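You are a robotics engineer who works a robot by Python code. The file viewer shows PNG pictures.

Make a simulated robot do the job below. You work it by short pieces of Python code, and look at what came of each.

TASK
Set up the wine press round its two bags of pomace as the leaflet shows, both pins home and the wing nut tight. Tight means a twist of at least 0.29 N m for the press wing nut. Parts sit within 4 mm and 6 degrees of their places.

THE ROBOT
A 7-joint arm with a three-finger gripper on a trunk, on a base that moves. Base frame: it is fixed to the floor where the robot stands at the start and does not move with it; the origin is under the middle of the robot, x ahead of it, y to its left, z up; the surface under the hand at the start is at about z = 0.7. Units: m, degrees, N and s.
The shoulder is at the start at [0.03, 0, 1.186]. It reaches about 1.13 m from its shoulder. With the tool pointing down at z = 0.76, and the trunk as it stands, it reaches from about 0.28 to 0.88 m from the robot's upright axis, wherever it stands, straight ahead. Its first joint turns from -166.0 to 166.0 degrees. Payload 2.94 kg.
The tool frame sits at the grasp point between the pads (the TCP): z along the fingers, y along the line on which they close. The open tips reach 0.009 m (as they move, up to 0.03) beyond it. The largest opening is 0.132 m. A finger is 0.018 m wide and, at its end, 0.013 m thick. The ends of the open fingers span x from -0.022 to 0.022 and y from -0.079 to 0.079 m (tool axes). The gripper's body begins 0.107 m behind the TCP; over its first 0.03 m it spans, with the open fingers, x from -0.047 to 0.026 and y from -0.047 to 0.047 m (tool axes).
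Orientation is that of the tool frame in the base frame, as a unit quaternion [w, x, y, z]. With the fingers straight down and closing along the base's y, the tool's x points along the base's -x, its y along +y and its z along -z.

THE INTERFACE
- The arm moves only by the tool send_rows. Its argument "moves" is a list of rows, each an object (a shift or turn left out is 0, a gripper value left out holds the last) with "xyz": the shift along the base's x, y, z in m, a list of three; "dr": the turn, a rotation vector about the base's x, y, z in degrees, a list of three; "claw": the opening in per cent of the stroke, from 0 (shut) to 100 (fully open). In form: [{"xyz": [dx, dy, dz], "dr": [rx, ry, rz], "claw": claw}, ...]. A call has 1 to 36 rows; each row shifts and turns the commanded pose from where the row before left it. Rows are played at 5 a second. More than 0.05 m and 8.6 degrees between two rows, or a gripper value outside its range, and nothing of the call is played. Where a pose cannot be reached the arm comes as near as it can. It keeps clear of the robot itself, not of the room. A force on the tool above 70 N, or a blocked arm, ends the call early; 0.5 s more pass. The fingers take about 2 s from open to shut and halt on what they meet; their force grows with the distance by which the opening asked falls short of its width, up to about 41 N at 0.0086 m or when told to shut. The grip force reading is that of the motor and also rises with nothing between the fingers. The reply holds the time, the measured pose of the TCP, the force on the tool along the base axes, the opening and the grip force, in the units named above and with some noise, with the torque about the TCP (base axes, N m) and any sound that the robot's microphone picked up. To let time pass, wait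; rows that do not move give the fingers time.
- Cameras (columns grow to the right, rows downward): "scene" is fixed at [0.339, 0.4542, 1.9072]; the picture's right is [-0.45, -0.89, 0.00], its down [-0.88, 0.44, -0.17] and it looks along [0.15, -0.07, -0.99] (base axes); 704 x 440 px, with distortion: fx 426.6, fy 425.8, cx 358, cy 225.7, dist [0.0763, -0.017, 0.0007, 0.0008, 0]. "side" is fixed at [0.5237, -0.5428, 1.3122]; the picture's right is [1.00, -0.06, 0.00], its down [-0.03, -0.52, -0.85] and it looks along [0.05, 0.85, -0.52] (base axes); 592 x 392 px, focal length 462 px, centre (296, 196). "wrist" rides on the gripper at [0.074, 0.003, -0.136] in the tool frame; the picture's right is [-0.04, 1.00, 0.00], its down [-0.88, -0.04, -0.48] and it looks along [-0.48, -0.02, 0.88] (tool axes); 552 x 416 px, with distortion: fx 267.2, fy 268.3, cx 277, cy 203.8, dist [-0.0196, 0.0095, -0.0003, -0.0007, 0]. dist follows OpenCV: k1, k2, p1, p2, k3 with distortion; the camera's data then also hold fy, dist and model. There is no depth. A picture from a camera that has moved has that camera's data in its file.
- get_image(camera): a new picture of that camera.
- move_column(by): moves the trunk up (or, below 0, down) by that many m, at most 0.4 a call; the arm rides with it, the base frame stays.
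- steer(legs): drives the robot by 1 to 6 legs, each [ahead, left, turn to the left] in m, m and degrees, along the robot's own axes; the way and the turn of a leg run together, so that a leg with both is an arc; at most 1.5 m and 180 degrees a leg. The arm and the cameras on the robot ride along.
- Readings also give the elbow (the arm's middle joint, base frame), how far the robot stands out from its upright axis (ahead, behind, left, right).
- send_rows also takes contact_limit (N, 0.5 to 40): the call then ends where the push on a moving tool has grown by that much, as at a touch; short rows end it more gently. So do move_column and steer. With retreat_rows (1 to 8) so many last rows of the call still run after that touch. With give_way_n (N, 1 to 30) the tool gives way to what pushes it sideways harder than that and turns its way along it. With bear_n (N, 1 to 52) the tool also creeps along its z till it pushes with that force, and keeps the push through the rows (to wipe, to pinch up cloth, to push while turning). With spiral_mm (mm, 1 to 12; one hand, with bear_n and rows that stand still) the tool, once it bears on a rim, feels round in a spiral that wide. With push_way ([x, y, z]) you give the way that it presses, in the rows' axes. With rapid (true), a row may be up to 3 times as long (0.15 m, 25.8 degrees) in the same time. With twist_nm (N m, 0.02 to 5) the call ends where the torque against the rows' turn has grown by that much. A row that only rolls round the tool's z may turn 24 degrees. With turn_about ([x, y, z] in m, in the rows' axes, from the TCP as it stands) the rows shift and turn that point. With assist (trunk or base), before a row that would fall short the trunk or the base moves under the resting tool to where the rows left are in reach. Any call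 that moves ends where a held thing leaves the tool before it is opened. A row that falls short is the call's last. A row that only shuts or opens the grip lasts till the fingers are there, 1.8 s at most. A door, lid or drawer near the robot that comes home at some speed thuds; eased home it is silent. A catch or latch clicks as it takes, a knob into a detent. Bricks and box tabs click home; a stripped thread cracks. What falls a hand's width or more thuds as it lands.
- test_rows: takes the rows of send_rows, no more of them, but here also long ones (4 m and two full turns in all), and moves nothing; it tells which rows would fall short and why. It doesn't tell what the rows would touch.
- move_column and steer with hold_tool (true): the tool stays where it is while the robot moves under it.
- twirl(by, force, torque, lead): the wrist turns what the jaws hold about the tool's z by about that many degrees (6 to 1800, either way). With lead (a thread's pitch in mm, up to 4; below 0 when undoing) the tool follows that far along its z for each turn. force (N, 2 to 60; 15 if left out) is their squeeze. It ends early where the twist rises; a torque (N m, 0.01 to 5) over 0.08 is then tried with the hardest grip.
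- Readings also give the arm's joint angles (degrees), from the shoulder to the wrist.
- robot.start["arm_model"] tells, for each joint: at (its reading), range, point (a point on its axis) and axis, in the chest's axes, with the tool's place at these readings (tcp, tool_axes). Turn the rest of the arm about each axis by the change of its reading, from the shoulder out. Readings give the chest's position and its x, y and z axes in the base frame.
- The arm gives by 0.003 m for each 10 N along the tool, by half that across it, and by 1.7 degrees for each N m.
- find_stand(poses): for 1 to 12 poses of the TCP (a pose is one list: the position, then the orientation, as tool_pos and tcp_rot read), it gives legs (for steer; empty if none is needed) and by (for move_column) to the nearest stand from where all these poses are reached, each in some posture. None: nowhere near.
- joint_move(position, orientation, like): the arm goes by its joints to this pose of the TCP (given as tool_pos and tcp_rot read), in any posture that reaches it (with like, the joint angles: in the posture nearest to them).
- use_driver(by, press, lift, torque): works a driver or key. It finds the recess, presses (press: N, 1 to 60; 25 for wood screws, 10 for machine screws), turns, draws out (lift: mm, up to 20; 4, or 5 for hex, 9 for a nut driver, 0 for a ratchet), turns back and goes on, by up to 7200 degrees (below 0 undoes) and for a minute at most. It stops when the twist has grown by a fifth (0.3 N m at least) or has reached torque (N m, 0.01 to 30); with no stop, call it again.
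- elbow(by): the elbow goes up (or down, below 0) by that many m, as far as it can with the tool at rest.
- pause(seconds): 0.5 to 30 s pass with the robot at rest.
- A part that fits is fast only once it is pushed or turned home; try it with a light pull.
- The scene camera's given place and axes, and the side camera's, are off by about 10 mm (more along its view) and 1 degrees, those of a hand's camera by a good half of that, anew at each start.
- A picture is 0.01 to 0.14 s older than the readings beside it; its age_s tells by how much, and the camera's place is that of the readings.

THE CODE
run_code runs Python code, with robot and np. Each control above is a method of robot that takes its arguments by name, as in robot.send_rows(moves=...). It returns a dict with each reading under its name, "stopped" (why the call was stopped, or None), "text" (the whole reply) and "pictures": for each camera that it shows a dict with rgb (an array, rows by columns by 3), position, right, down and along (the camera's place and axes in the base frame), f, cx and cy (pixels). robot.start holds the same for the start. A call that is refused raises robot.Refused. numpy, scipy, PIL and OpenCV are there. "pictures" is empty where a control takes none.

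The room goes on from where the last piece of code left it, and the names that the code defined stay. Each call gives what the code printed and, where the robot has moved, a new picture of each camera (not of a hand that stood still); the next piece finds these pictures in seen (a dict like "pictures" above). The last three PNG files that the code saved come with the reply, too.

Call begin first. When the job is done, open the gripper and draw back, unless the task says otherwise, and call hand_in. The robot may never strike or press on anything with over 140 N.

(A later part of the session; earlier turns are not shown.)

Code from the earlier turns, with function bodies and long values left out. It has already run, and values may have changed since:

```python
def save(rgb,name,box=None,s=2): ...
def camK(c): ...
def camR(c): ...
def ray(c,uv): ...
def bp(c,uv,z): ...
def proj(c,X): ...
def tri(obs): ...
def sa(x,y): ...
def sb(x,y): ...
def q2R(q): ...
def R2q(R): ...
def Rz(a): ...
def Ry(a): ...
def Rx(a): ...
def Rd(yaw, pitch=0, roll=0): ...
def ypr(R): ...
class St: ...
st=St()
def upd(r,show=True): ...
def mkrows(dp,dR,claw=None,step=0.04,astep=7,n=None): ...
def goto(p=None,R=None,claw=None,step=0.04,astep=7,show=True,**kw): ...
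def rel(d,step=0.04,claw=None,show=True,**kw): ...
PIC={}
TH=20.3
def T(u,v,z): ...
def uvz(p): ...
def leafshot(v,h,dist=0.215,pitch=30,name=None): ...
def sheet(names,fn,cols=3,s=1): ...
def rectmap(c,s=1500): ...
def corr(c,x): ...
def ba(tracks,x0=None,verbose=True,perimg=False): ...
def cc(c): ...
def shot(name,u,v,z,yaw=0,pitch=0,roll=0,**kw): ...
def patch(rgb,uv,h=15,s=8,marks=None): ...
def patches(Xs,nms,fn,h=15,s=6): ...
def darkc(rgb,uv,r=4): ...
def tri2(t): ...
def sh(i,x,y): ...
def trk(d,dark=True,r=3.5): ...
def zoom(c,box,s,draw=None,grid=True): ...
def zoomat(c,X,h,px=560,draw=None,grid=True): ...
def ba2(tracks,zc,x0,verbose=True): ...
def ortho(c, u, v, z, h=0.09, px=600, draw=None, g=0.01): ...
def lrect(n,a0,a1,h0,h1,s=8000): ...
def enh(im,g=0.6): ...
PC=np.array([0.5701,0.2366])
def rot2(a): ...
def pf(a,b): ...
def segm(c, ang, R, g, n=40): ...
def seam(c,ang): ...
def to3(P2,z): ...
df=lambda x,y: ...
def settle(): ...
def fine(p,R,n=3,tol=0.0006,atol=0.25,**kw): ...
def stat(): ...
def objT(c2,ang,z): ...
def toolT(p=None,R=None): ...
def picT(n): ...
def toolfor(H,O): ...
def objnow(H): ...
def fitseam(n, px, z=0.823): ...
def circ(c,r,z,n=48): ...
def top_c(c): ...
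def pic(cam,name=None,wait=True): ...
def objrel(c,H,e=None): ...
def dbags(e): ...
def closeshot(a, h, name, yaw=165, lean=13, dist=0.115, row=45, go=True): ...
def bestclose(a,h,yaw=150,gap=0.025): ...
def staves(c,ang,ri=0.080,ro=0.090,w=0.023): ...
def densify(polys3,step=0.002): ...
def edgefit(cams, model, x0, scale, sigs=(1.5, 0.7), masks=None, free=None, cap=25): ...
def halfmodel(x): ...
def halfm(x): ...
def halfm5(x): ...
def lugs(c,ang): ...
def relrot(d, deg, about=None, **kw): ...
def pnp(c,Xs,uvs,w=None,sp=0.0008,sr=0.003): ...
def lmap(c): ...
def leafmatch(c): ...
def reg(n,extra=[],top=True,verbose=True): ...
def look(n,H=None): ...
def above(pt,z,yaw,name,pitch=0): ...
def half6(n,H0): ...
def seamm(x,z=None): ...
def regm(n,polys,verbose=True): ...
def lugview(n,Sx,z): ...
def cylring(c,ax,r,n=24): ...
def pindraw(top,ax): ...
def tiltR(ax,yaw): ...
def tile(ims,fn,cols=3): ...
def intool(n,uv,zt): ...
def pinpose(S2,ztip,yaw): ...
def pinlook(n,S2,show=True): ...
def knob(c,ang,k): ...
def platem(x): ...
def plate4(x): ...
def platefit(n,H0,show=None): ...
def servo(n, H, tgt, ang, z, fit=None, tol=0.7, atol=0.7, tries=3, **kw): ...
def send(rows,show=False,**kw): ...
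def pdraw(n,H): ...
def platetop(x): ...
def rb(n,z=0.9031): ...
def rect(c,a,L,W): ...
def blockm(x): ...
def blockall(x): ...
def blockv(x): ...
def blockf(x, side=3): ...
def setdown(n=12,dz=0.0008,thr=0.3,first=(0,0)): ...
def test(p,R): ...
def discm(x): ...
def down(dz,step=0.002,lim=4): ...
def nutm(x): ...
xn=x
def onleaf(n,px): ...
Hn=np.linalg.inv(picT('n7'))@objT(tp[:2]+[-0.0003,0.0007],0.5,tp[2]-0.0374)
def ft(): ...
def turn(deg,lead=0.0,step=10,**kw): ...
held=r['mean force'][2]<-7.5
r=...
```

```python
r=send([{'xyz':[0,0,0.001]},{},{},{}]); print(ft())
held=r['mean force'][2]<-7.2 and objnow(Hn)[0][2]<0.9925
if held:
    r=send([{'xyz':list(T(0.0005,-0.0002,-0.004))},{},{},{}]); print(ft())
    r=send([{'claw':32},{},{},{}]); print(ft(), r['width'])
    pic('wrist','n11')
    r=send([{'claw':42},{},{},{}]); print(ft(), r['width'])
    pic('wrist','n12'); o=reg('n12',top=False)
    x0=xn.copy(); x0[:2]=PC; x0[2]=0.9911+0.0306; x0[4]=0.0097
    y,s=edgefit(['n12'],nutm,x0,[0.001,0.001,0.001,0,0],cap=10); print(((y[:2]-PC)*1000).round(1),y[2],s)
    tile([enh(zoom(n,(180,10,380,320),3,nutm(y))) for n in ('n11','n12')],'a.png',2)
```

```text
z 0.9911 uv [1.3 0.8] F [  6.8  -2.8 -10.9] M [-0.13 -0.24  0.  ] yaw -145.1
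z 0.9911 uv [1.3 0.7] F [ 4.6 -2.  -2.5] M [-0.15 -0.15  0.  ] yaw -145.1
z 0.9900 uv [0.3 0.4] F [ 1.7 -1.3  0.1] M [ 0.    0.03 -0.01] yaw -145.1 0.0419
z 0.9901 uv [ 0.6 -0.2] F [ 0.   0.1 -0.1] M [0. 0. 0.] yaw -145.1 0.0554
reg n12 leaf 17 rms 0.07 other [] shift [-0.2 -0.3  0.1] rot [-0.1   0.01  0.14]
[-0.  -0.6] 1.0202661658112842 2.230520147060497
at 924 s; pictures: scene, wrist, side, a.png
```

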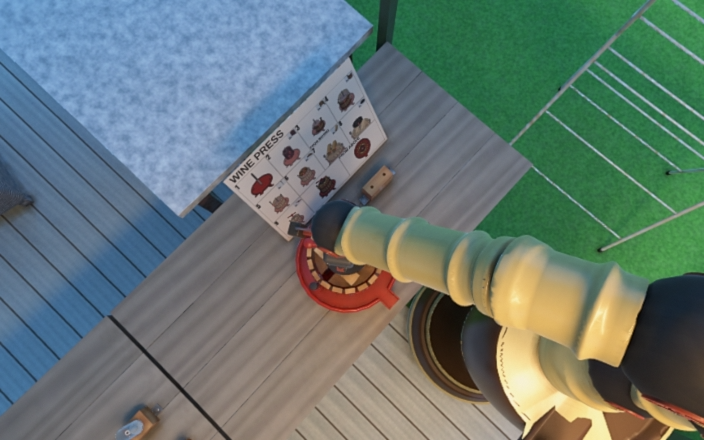

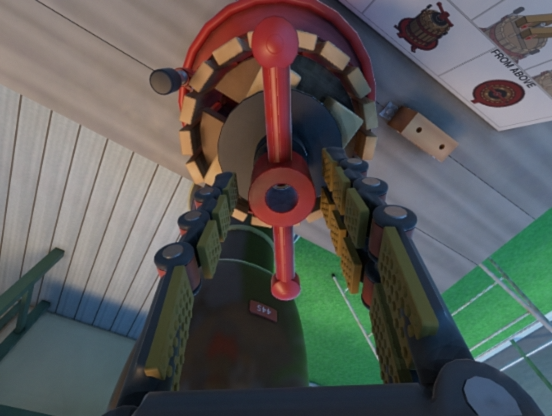

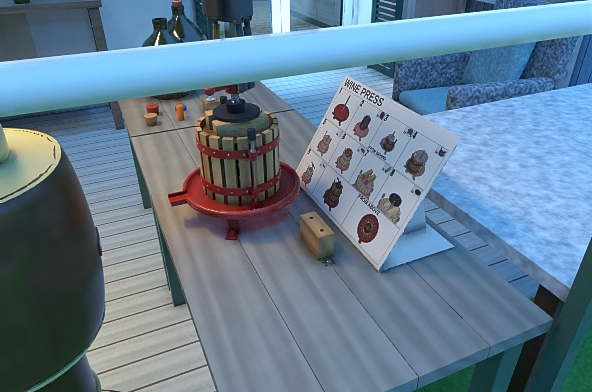

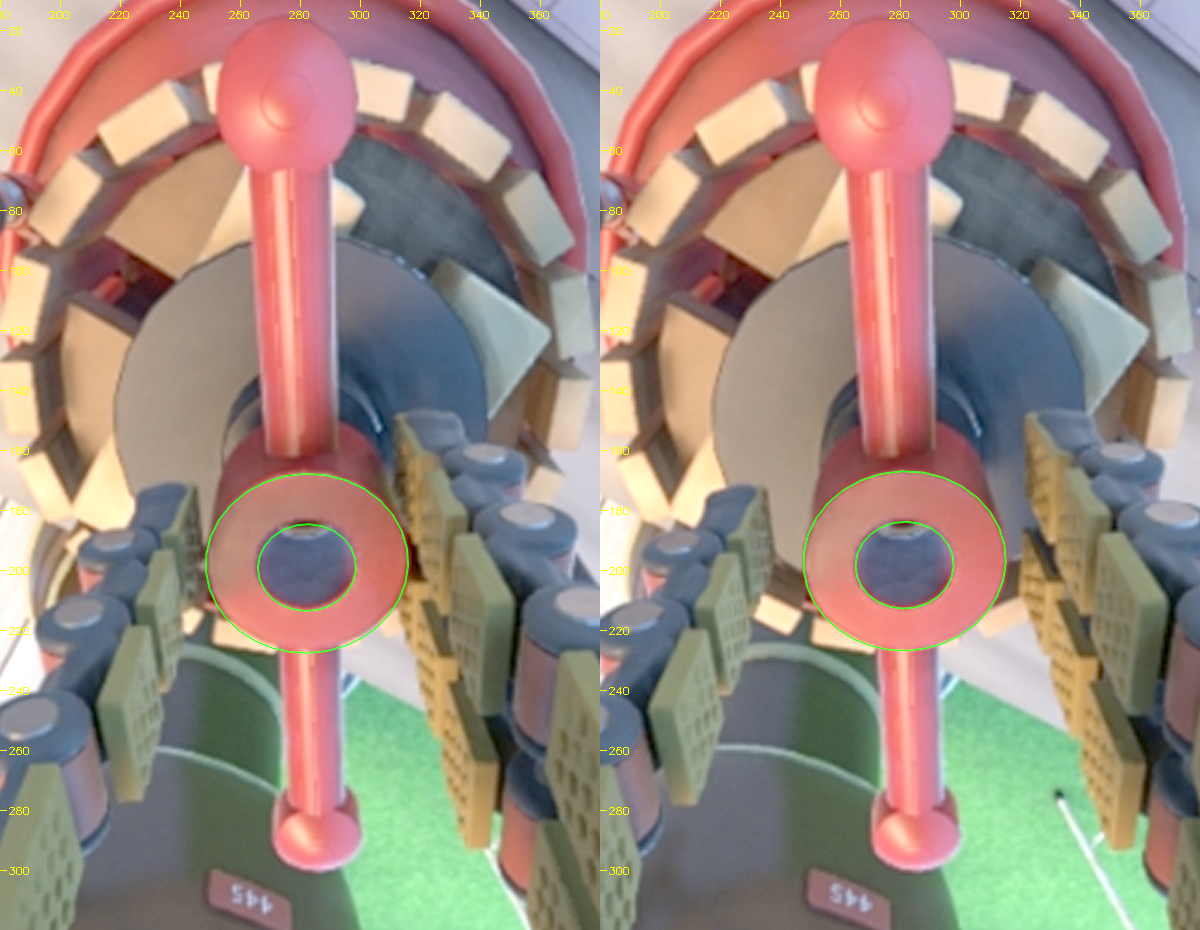

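```python
NZ=[1.0205]
def nutfit(n,z):
    c=pic('wrist',n); tp=uvz(c['tp'])
    x0=xn.copy(); x0[:2]=PC; x0[2]=z; x0[4]=0.0097
    y,s=edgefit([n],lambda x:nutm(x)[:1] if z<0.9985 else nutm(x),x0,[0.001,0.001,0,0,0],cap=10)
    return y,tp,s
def regrip(yaw,claw=24):
    z=NZ[-1]
    if st.r['width']<0.05: send([{'claw':42},{}])
    goto(T(*PC,z+0.0068+0.034),None,step=0.012,show=False)
    a=(yaw-(ypr(st.R)[0]-TH))
    a=a%360 if a%360<300 else a%360-360
    n=int(np.ceil(abs(a)/22.5)); 
    if n: send([{'dr':[0,0,a/n]}]*n)
    goto(T(*PC,z+0.0068+0.032),Rd(TH+yaw),show=False)
    r=goto(T(*PC,z+0.0068),Rd(TH+yaw),step=0.005,show=False,contact_limit=4)
    if r['stopped']: return False
    y,tp,s=nutfit('nr',z)
    off=uvz(st.R@np.array([0.0002,0.0007,0]))[:2]
    e=y[:2]-tp[:2]-off
    if np.abs(e).max()>0.004: print('odd fit',e,s); return False
    if np.abs(e).max()>0.0006 or abs(z+0.0068-tp[2])>0.001: send([{'xyz':list(T(e[0],e[1],z+0.0068-tp[2]))}])
    send([{'claw':claw},{},{},{}]); print('grip',(e*1000).round(1),round(s,2),ft(),st.r['width'],st.r['gripper_force'])
    return True
def stroke(tw=0.2,y0=35,deg=180):
    if not regrip(y0): return False
    z0=st.p[2]
    r=turn(deg,0.004,step=15,twist_nm=tw)
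    done=((y0-(ypr(st.R)[0]-TH))%360)
    NZ.append(NZ[-1]-0.004*done/360)
    return not r['stopped']
for i in range(2):
    if not stroke(): break
print(NZ)
```

```text
grip [ 2.2 -1.2] 2.1 z 0.9899 uv [ 0.3 -1.3] F [-0.7  1.4  0.1] M [0.02 0.   0.02] yaw 35.2 0.039 28.8
z 0.9879 uv [ 1.8 -0.8] F [ 2.7  1.8 -0.2] M [ 0.1  -0.04 -0.02] yaw -144.9  
grip [ 2.  -0.5] 1.99 z 0.9869 uv [ 1.4 -0.3] F [-0.9  1.4 -0. ] M [ 0.05  0.03 -0.02] yaw 35.2 0.0389 31.5
z 0.9847 uv [ 1.4 -1.1] F [-2.  -1.3  1.6] M [ 0.02  0.06 -0.06] yaw -144.9  
[1.0205, np.float64(1.0185015193674987), np.float64(1.0165030395277206)]
at 949 s; pictures: scene, wrist, side
```

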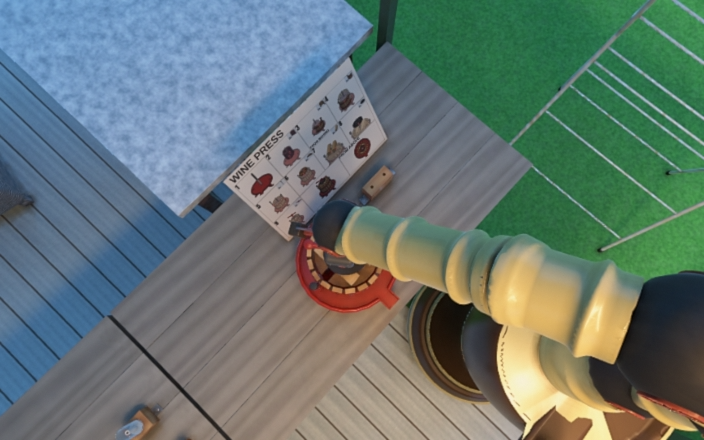

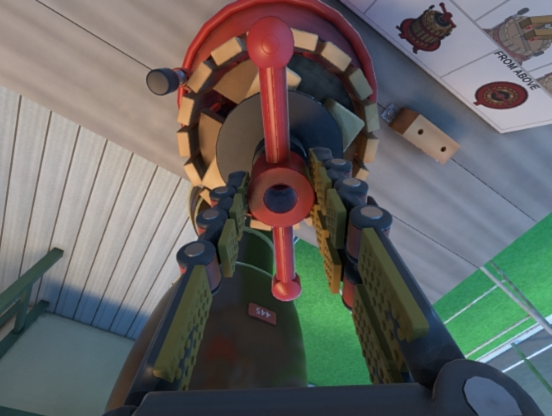

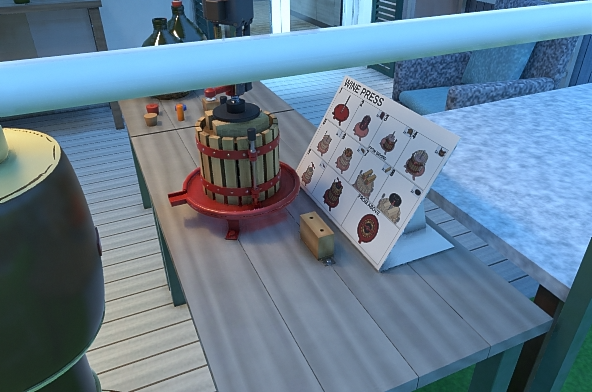

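```python
for i in range(5):
    if not stroke(): break
print(np.round(NZ,4))
pic('wrist','n13'); o=reg('n13',top=False)
x0=xn.copy(); x0[:2]=PC; x0[2]=NZ[-1]; x0[4]=0.0097
y,s=edgefit(['n13'],nutm,x0,[0.001,0.001,0.001,0,0],cap=10); print(((y[:2]-PC)*1000).round(1),y[2],s)
sd=pic('side','s11')
tile([enh(zoom('n13',(220,130,340,250),6,nutm(y))),zoom(sd,(205,70,265,130),12)],'a.png',2)
```

```text
grip [-0.  -0.6] 2.05 z 0.9853 uv [0.5 1.3] F [ 0.6 -0.5  0.1] M [ 0.03  0.01 -0.06] yaw 34.7 0.0391 30.4
z 0.9823 uv [0.9 0. ] F [ 2.7 -1.1  0. ] M [ 0.06 -0.03  0.03] yaw -145.3  
grip [ 0.4 -0.4] 2.01 z 0.9852 uv [-0.4 -0.1] F [ 1.  -1.5  0.2] M [0.06 0.01 0.04] yaw 35.0 0.039 31.3
z 0.9816 uv [ 1.4 -0.6] F [4.8 0.7 0. ] M [0.08 0.   0.04] yaw -145.5  
grip [ 1.8 -0.4] 1.97 z 0.9837 uv [0.9 1. ] F [-0.5  0.4  0.1] M [-0.15 -0.12  0.  ] yaw 34.9 0.0386 31.4
z 0.9796 uv [ 1.1 -0.1] F [0.8 4.3 0.1] M [ 0.09 -0.02  0.01] yaw -145.5  
grip [-0.3 -1.6] 2.02 z 0.9804 uv [0.8 0.1] F [ 1.2 -1.2  0.3] M [ 0.05 -0.01  0.05] yaw 35.0 0.0388 31.6
z 0.9783 uv [ 2.  -0.3] F [ 4.3  0.9 -0.1] M [0.05 0.01 0.01] yaw -144.8  
grip [ 1.1 -0.8] 1.96 z 0.9779 uv [ 0.7 -0.3] F [-0.1 -0.  -0.1] M [0.05 0.01 0.02] yaw 35.0 0.0387 30.7
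z 0.9748 uv [ 2.8 -0.9] F [3.7 1.5 0. ] M [ 0.13 -0.04  0.01] yaw -145.3  
[1.0205 1.0185 1.0165 1.0145 1.0125 1.0105 1.0085 1.0065]
reg n13 leaf 15 rms 0.08 other [] shift [-0.3  0.3 -0. ] rot [-0.02 -0.13 -0.02]
[-0.1 -1.1] 1.002072693178492 2.092060733476615
at 1015 s; pictures: scene, wrist, side, a.png
```

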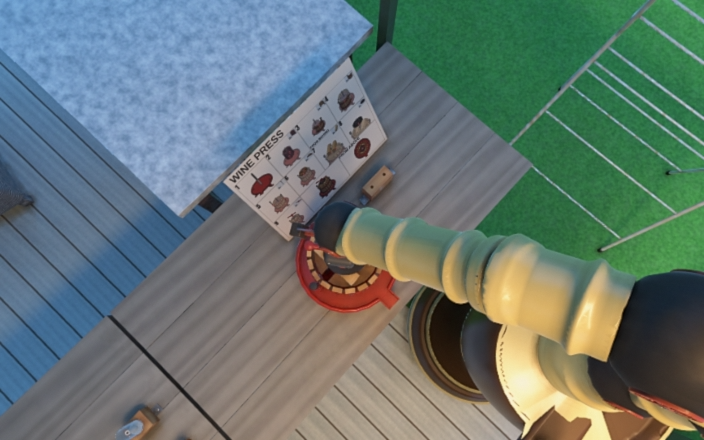

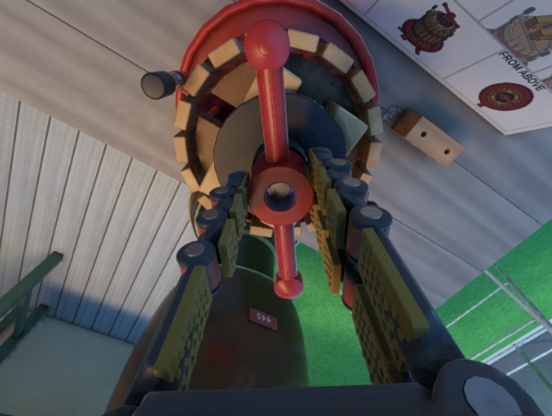

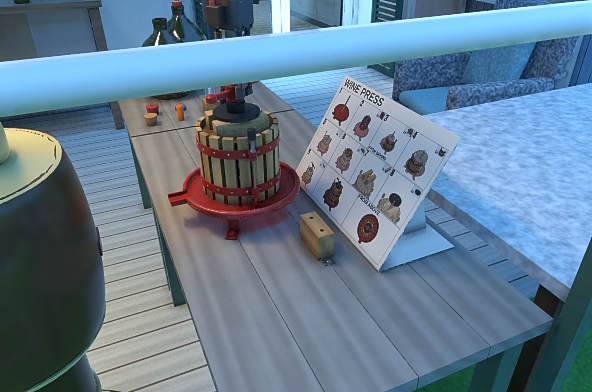

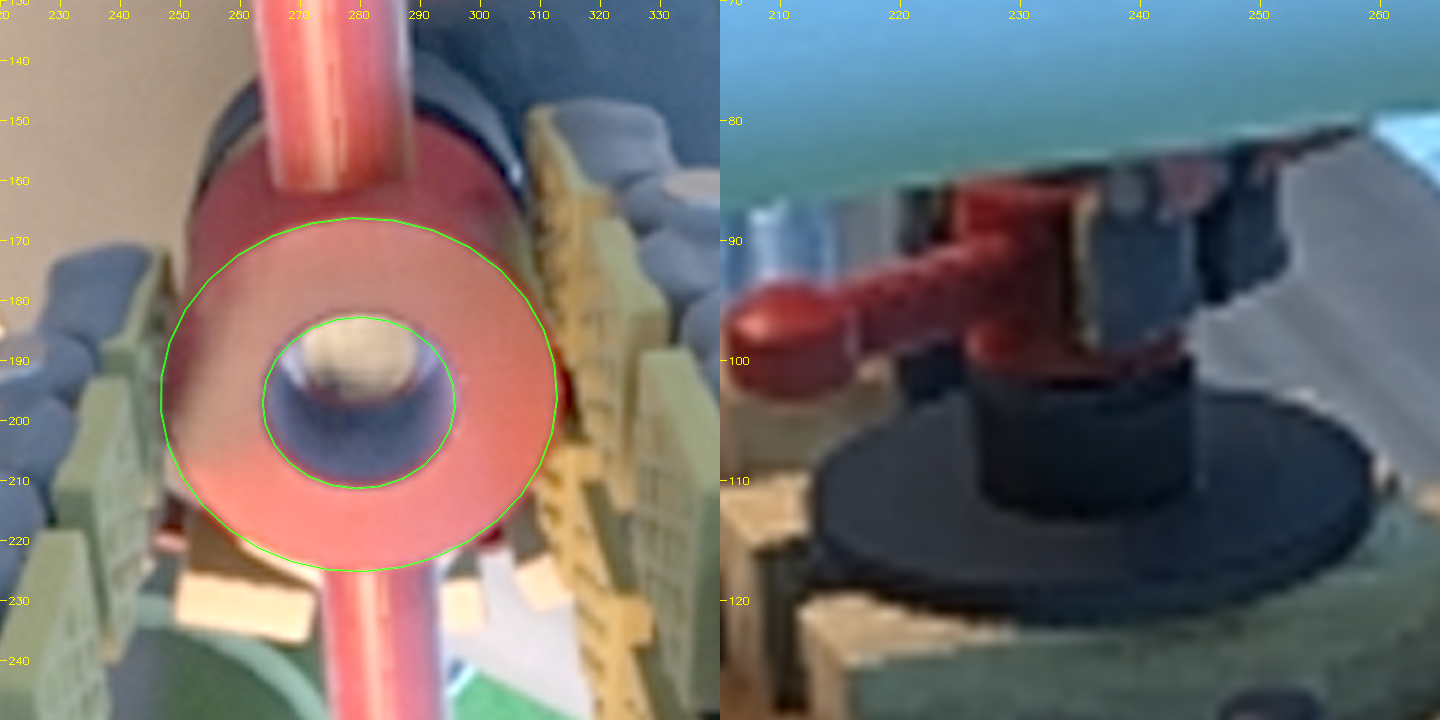

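```python
NZ.append(1.0025)
def stroke(tw=0.15,y0=35,deg=180,step=15):
    if not regrip(y0,claw=20): return False
    r=turn(deg,0.005,step=step,twist_nm=tw)
    done=((y0-(ypr(st.R)[0]-TH))%360)
    NZ.append(NZ[-1]-0.005*done/360)
    return not r['stopped']
ok=stroke(step=10)
if ok: ok=stroke(step=6)
print(np.round(NZ,4))
pic('wrist','n14'); o=reg('n14',top=False)
x0=xn.copy(); x0[:2]=PC; x0[2]=NZ[-1]; x0[4]=0.0097
y,s=edgefit(['n14'],nutm,x0,[0.001,0.001,0.001,0,0],cap=10); print(((y[:2]-PC)*1000).round(1),y[2],s)
sd=pic('side','s12')
tile([enh(zoom('n14',(220,130,340,250),6,nutm(y))),zoom(sd,(205,70,265,130),12)],'a.png',2)
```

```text
grip [ 3.1 -0.4] 1.89 z 0.9717 uv [ 1.4 -0. ] F [-0.9  1.6  0.1] M [ 0.05  0.02 -0.06] yaw 35.1 0.0391 41.2
z 0.9699 uv [ 0.  -0.3] F [-0.5 -3.7  0. ] M [-0.04  0.12  0.05] yaw -145.0  
grip [ 1.9 -0.8] 1.94 z 0.9682 uv [1.  0.4] F [ 0.7 -0.4  0. ] M [-0.02  0.01 -0.05] yaw 35.0 0.0388 40.2
z 0.9663 uv [0.5 0. ] F [-0.8 -4.5  2.8] M [-0.06  0.07 -0.07] yaw -145.2  
[1.0205 1.0185 1.0165 1.0145 1.0125 1.0105 1.0085 1.0065 1.0025 1.     0.9975]
reg n14 leaf 12 rms 0.1 other [] shift [-0.  -0.1 -0.1] rot [ 0.05 -0.03  0.04]
[-0.3  0.1] 0.9980249348994048 2.022206024813496
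at 1046 s; pictures: scene, wrist, side, a.png
```

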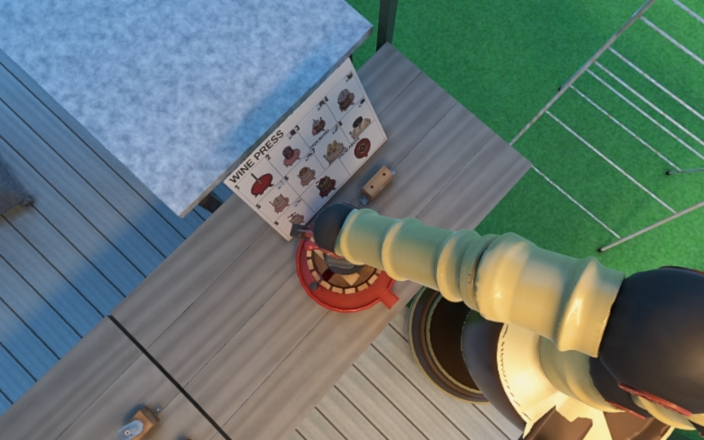

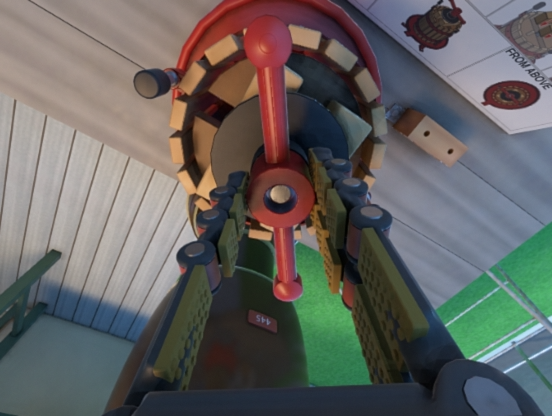

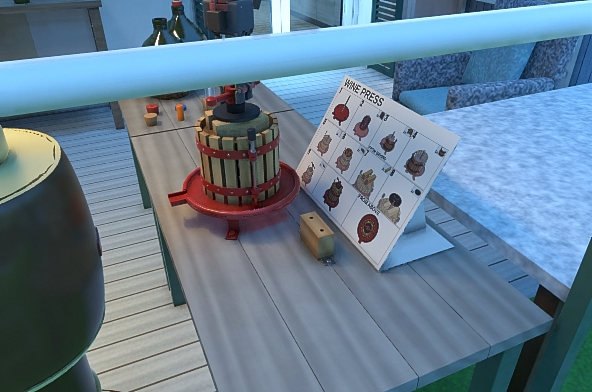

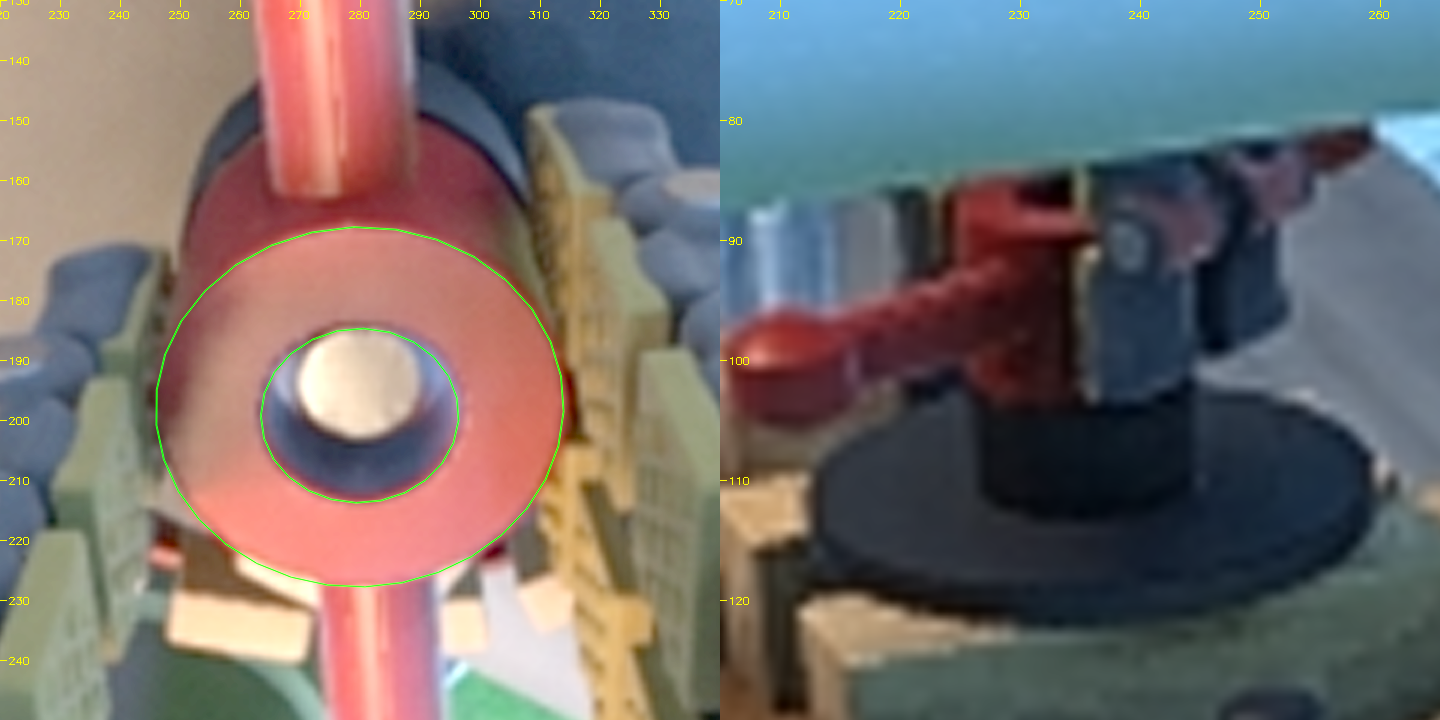

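```python
NZ.append(0.998)
def mz(n=6):
    M=[];F=[]
    for i in range(n):
        r=robot.get_image(camera='side') if False else robot.send_rows(moves=[{}]); upd(r,False); M.append(r['moment']); F.append(r['ft_force'])
    M=np.array(M); return M.mean(0),M[:,2].std(),np.mean(F,0)
if regrip(35,claw=0):
    m0=mz(); print('rest',m0)
    r=turn(96,0.005,step=3,twist_nm=0.15)
    print(mz())
```

```text
grip [ 1.9 -2.2] 2.15 z 0.9669 uv [-0.6 -0.2] F [-0.5  1.   0.1] M [-0.06  0.01 -0.02] yaw 34.7 0.0388 40.3
rest (array([ 0.0033, -0.035 , -0.0133]), np.float64(0.038586123009300755), array([-2.1167,  1.4833, -0.0667]))
Traceback (most recent call last):
  File "code146", line 9, in <module>
    r=turn(96,0.005,step=3,twist_nm=0.15)
  File "code139", line 6, in turn
    print(ft(), r['stopped'] or '', extra or ''); return r
          ~~^^
  File "code137", line 2, in ft
    r=st.r; return 'z %.4f uv %s F %s M %s yaw %.1f'%(objnow(Hn)[0][2],((objnow(Hn)[0][:2]-PC)*1000).round(1),uvz(r['mean force']).round(1),uvz(r['moment']).round(2),ypr(st.R)[0]-TH)
                                                                                                                  ~^^^^^^^^^^^^^^
KeyError: 'mean force'
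at 1062 s; pictures: scene, wrist, side
```

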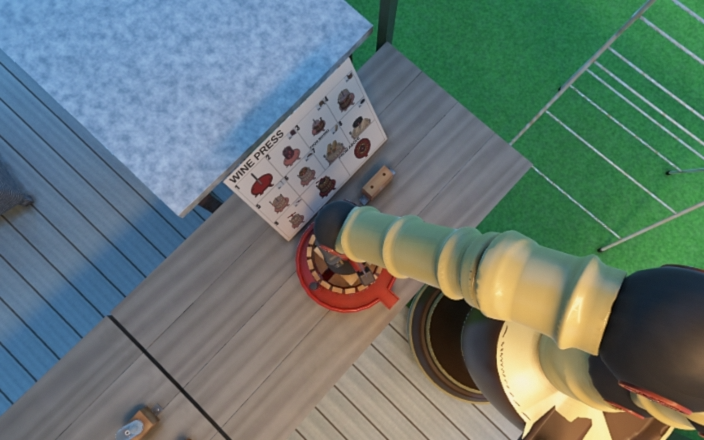

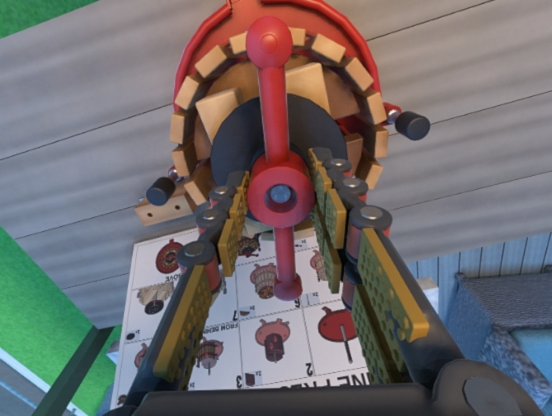

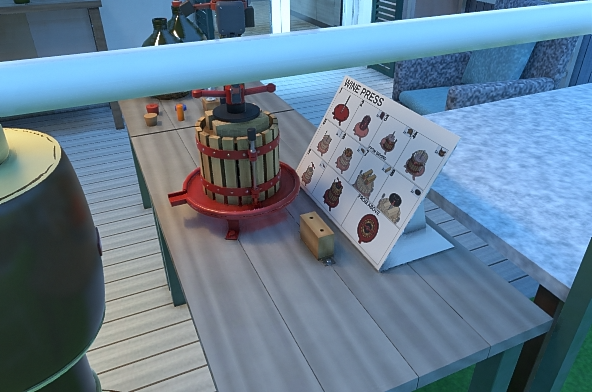

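```python
print(st.r['text'])
def ft():
    r=st.r; return 'z %.4f uv %s F %s M %s yaw %.1f'%(objnow(Hn)[0][2],((objnow(Hn)[0][:2]-PC)*1000).round(1),uvz(r.get('mean force',r['ft_force'])).round(1),uvz(r['moment']).round(2),ypr(st.R)[0]-TH)
print(ft()); print(mz(8))
```

```text
t: 1061.8
tool_pos: [0.453, 0.4185, 1.0037]
tcp_rot: [-0.002, -0.065, 0.998, 0.002]
ft_force: [2.6, -1.9, 2.8]
moment: [0.06, 0.0, -0.15]
width: 0.0388
gripper_force: 41.0
joint angles: [-17.4, 6.4, 33.1, 97.2, 1.6, 42.4, 29.9]
elbow: [0.2013, 0.1958, 1.5498]
joints allow a turn about the tool's z of: [140.0, -200.0]
trunk travel left (down, up): [-0.246, 0.294]
robot x, y, heading: [0.0197, 0.059, 21.2]
stands out: [0.598, 0.295, 0.34, 0.269]
chest position: [0.0261, 0.0852, 1.1849]
chest axes: [[0.9323, 0.3613, -0.014], [-0.3615, 0.9322, -0.0186], [0.0063, 0.0224, 0.9997]]
stopped in row 17: the torque grew by the amount asked; the commanded pose is now the measured one
z 0.9663 uv [-0.2 -0.3] F [ 1.8 -2.7  2.8] M [ 0.06 -0.02 -0.15] yaw -12.8
(array([ 0.0525, -0.0175, -0.0838]), np.float64(0.025950674365033368), array([ 3.7   , -2.375 ,  2.2125]))
at 1064 s; pictures: scene, wrist, side
```

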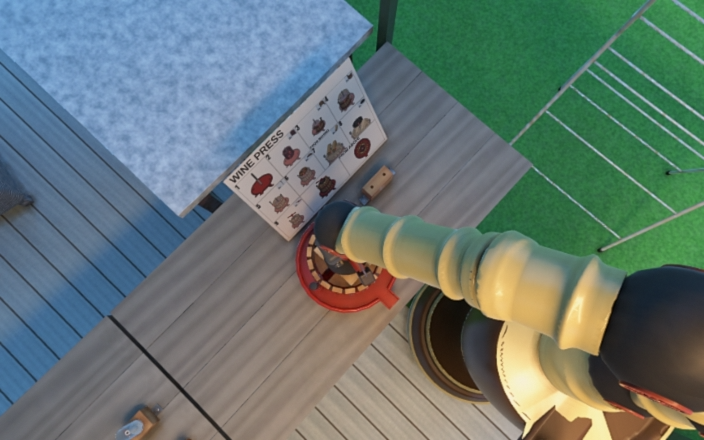

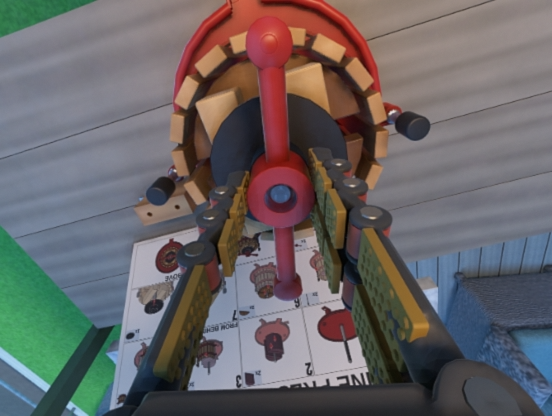

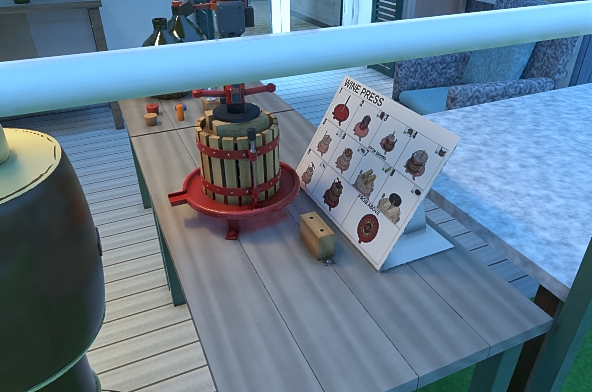

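```python
LOG=[]
def nudge(deg,n=4):
    ta=st.R@Hn[:3,3]; k=max(1,int(np.ceil(abs(deg)/1.0)))
    r=robot.send_rows(moves=[{'xyz':[0,0,-0.005*deg/360/k],'dr':[0,0,-deg/k]}]*k,turn_about=list(ta)); upd(r,False)
    M=[r['moment']]; 
    if any(x not in robot.start and x not in ('mean force',"joints allow a turn about the tool's z of",'stopped') for x in r): print(r['text'])
    for i in range(n):
        r=robot.send_rows(moves=[{}]); upd(r,False); M.append(r['moment'])
    M=np.array(M); yaw=ypr(st.R)[0]-TH; LOG.append((yaw,M[:,2].mean()))
    print('yaw %.1f j7 %.1f Mz %.3f'%(yaw,r['joint angles'][6],M[:,2].mean()),M[:,2],'F',uvz(r['ft_force']).round(1)); return M[:,2].mean()
for i in range(8):
    m=nudge(2)
    if abs(m)>0.3: break
```

```text
yaw -14.6 j7 32.0 Mz 0.170 [0.21 0.19 0.18 0.16 0.11] F [ 3.  -5.6  2.8]
yaw -16.2 j7 33.6 Mz 0.212 [0.28 0.22 0.2  0.16 0.2 ] F [ 3.4 -4.   0.2]
yaw -18.4 j7 35.9 Mz 0.232 [0.25 0.21 0.25 0.2  0.25] F [ 2.8 -3.8  2.2]
yaw -20.2 j7 37.7 Mz 0.290 [0.28 0.29 0.3  0.35 0.23] F [ 1.6 -6.8  0.1]
yaw -22.0 j7 39.5 Mz 0.314 [0.33 0.31 0.31 0.34 0.28] F [ 3.2 -4.5  2.6]
at 1073 s; pictures: scene, wrist, side
```

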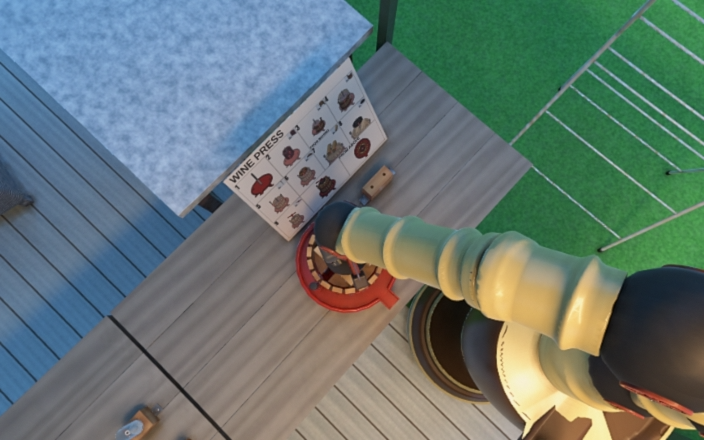

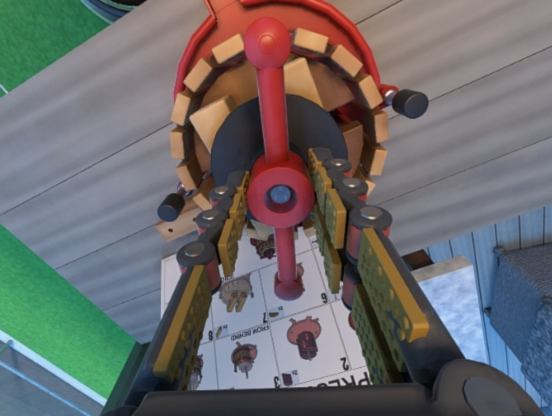

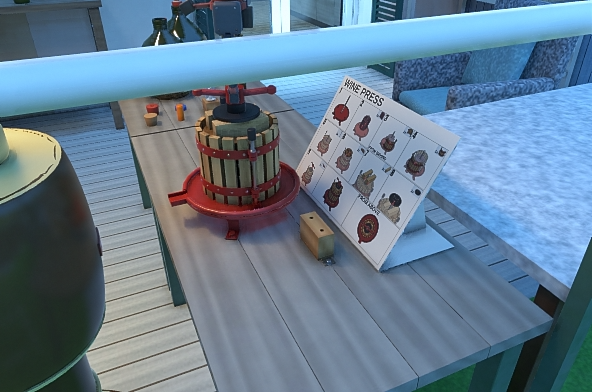

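```python
for i in range(6):
    m=nudge(2,5)
    if abs(m)>0.44: break
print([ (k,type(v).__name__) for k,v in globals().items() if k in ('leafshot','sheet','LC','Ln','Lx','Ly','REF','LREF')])
tile([PIC[n]['rgb'] for n in ('L0','L1','L2','L3','L4','L5','L6')],'a.png',3)
```

```text
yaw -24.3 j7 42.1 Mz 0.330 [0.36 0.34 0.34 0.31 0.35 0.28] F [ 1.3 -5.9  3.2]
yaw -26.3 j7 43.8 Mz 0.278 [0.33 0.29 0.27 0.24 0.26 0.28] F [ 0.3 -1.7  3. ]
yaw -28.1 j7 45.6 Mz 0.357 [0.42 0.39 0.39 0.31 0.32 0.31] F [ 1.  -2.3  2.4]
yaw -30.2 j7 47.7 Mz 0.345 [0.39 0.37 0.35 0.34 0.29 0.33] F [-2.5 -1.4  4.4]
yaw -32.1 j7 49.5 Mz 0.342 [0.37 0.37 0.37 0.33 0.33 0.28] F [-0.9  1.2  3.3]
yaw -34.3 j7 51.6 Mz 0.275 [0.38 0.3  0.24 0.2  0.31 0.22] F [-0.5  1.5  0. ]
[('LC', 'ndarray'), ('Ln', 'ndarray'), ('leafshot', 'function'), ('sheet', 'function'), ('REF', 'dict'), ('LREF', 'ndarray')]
at 1086 s; pictures: scene, wrist, side, a.png
```

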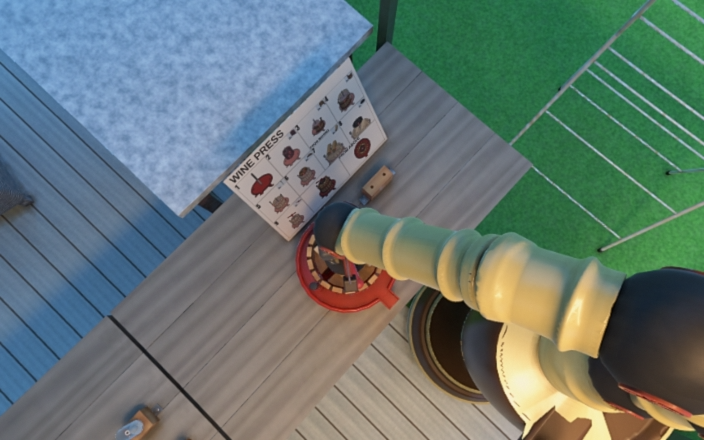

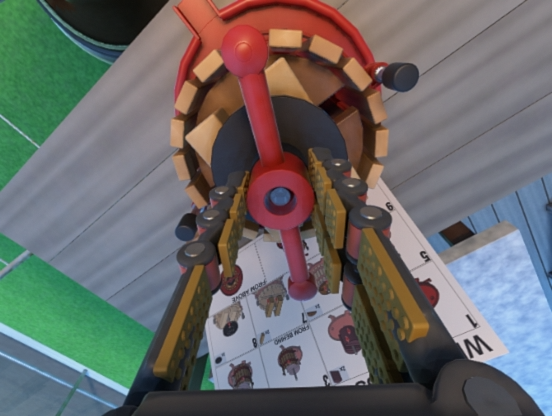

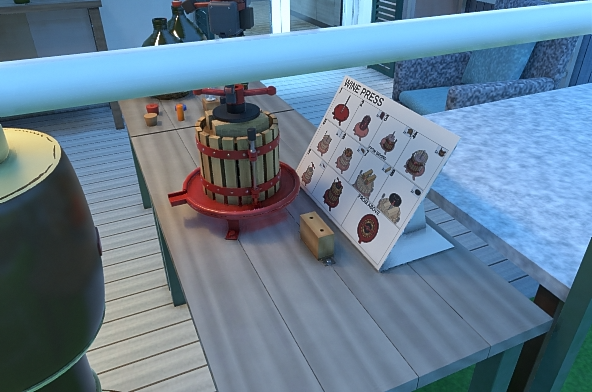

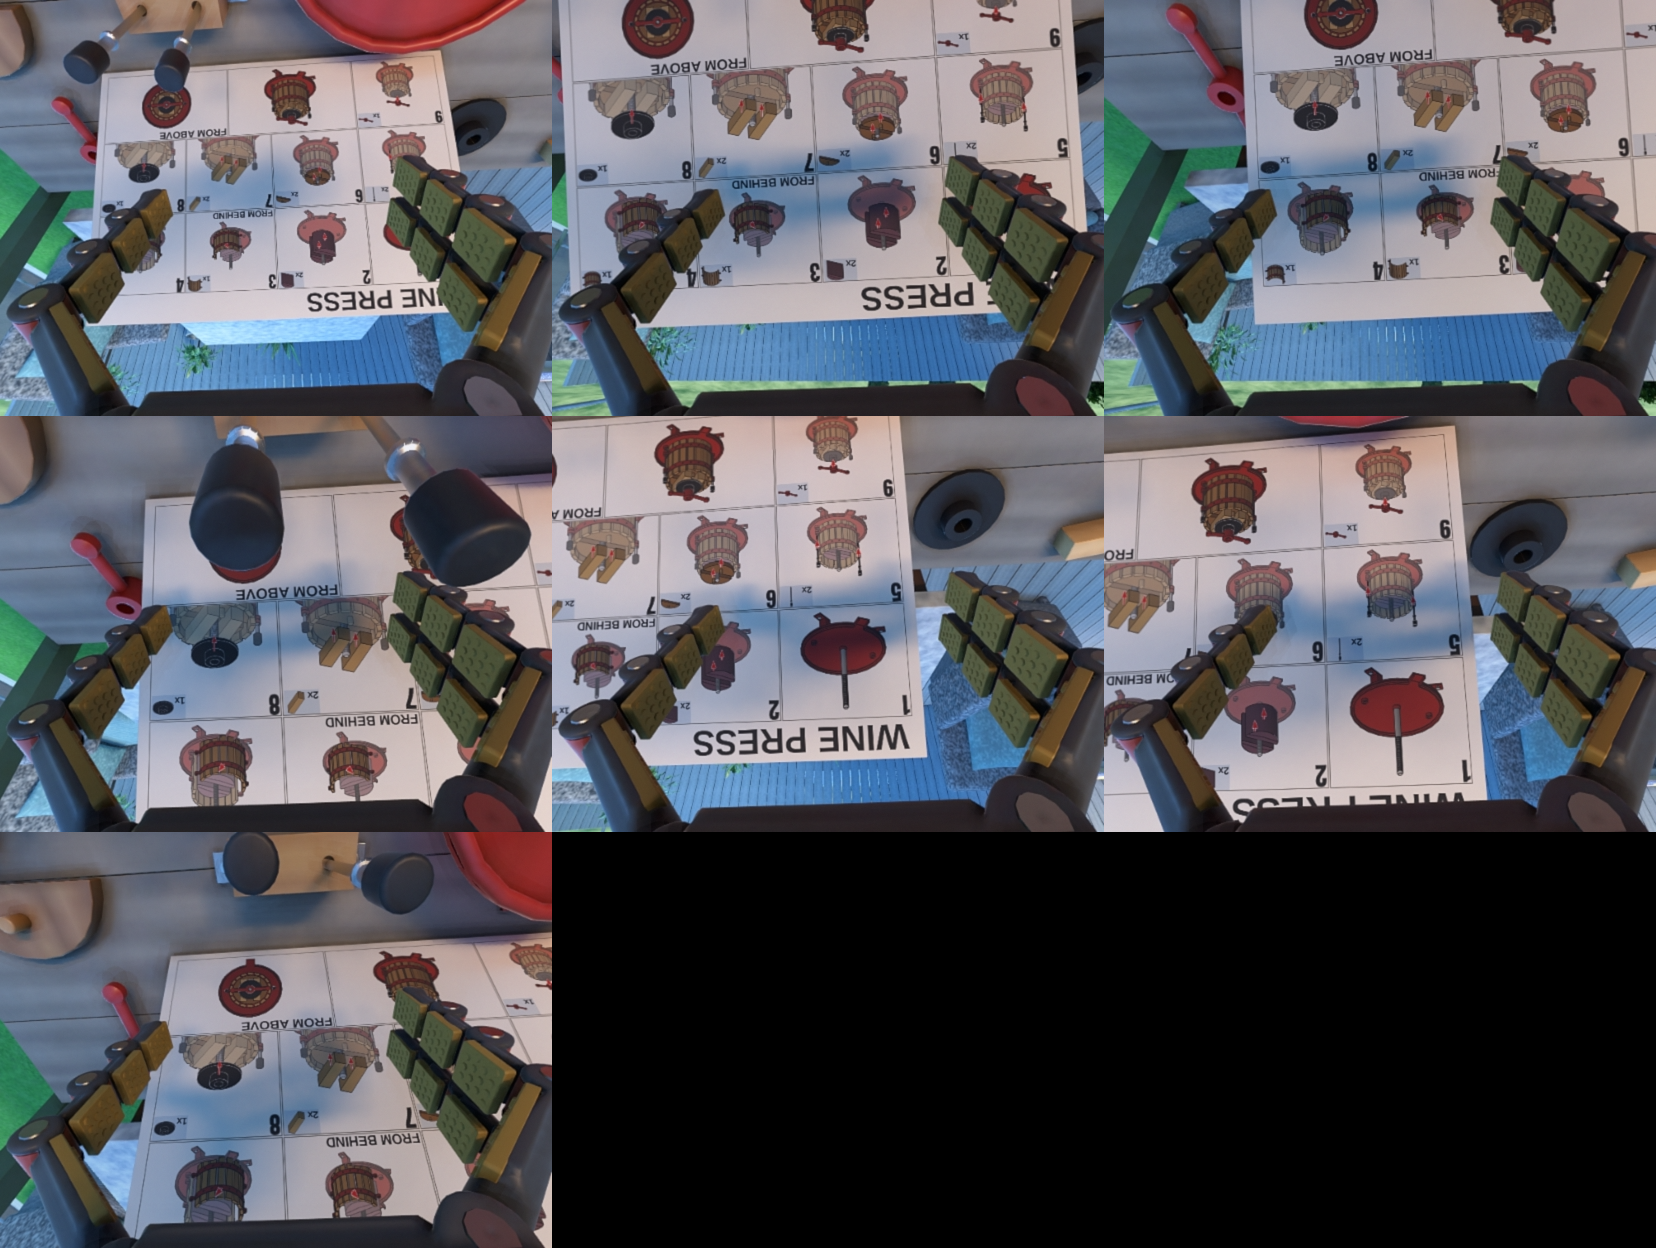

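```python
for i in range(4):
    m=nudge(3,2)
    if m>0.45: break
if m<0.45:
    for i in range(10):
        m=nudge(1.5,4)
        if m>0.46: break
pic('wrist','n15');
```

```text
yaw -37.2 j7 54.3 Mz 0.367 [0.38 0.39 0.33] F [-2.   1.6  0. ]
yaw -39.9 j7 57.0 Mz 0.457 [0.46 0.45 0.46] F [-1.6  1.8 -0.2]
at 1090 s; pictures: scene, wrist, side
```

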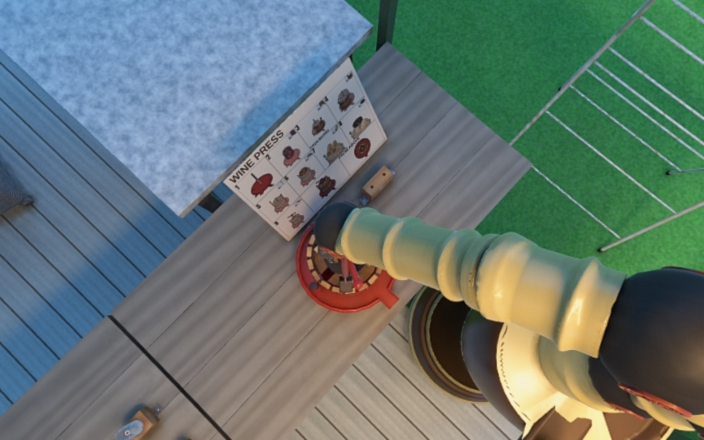

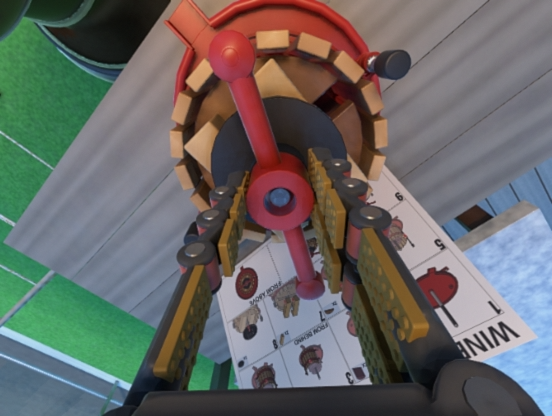

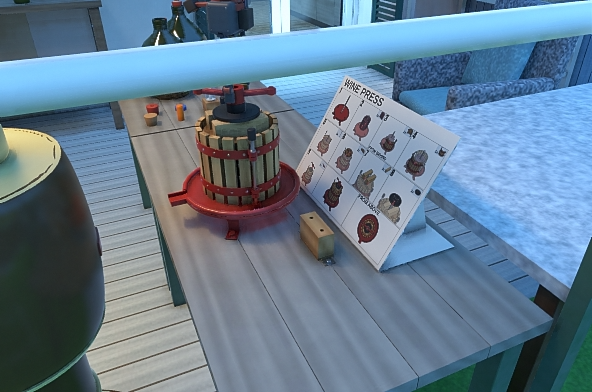

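```python
o=reg('n15',top=False)
k=cc('n15')
def wingang(px):
    X=uvz(bp(k,px,0.9975-0.007)); d=X[:2]-PC; return np.degrees(np.arctan2(-d[1],-d[0])),np.hypot(*d)
yaw=ypr(st.R)[0]-TH
for px,y_ in (((269,40),-12.8),((267,41),-22.0),((244,48),-34.3),((232,53),-39.9)):
    a,r_=wingang(px); print(y_, 'nut at',round(a-yaw+y_,1),round(r_,4))
print(mz(8))
```

```text
reg n15 leaf 49 rms 0.4 other [] shift [ 0.1 -0.7 -0.2] rot [-0.02 -0.07  0.07]
-12.8 nut at -12.5 0.081
-22.0 nut at -21.0 0.0807
-34.3 nut at -25.2 0.0794
-39.9 nut at -26.3 0.0788
(array([0.0775, 0.0512, 0.3025]), np.float64(0.07224091638399945), array([-1.975,  1.3  ,  0.05 ]))
at 1092 s; pictures: scene, wrist, side
```

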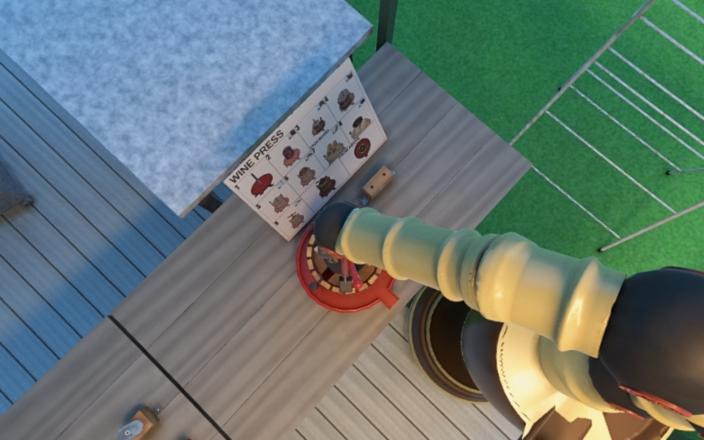

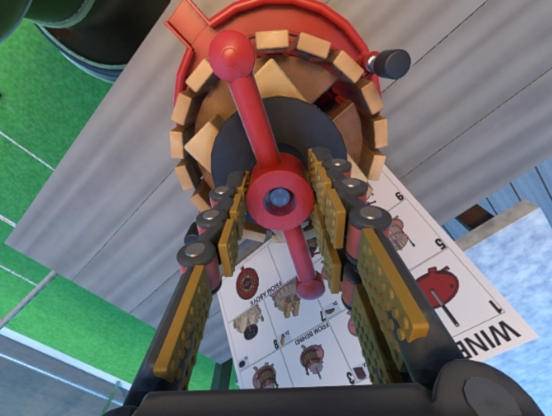

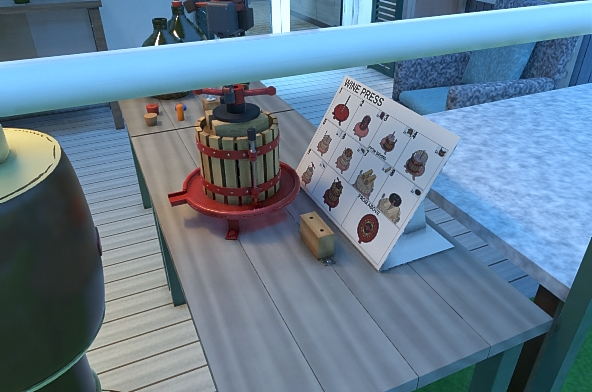

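```python
r=robot.pause(seconds=10); upd(r,False); print(r['moment'])
def ballang(n):
    c=pic('wrist',n); im=c['rgb'].astype(float); k=cc(c)
    def m(x): return [circ(PC-0.080*np.array([np.cos(np.radians(x[0])),np.sin(np.radians(x[0]))]),0.0105,0.9905,24)]
    o=reg(n,top=False,verbose=False)
    x,s=edgefit([n],m,[-26.5],[1.0],cap=10); return x[0],s
print(ballang('n16'))
for i in range(3):
    m=nudge(1.5,2); print(ballang('n17'))
    if m>0.44: break
```

```text
[0.11, 0.07, 0.19]
(np.float64(-24.843359375), np.float64(0.970925424616003))
yaw -41.1 j7 58.3 Mz 0.480 [0.51 0.48 0.45] F [-0.9  1.9 -0.3]
(np.float64(-28.52841796875), np.float64(1.0154764158431606))
at 1104 s; pictures: scene, wrist, side
```

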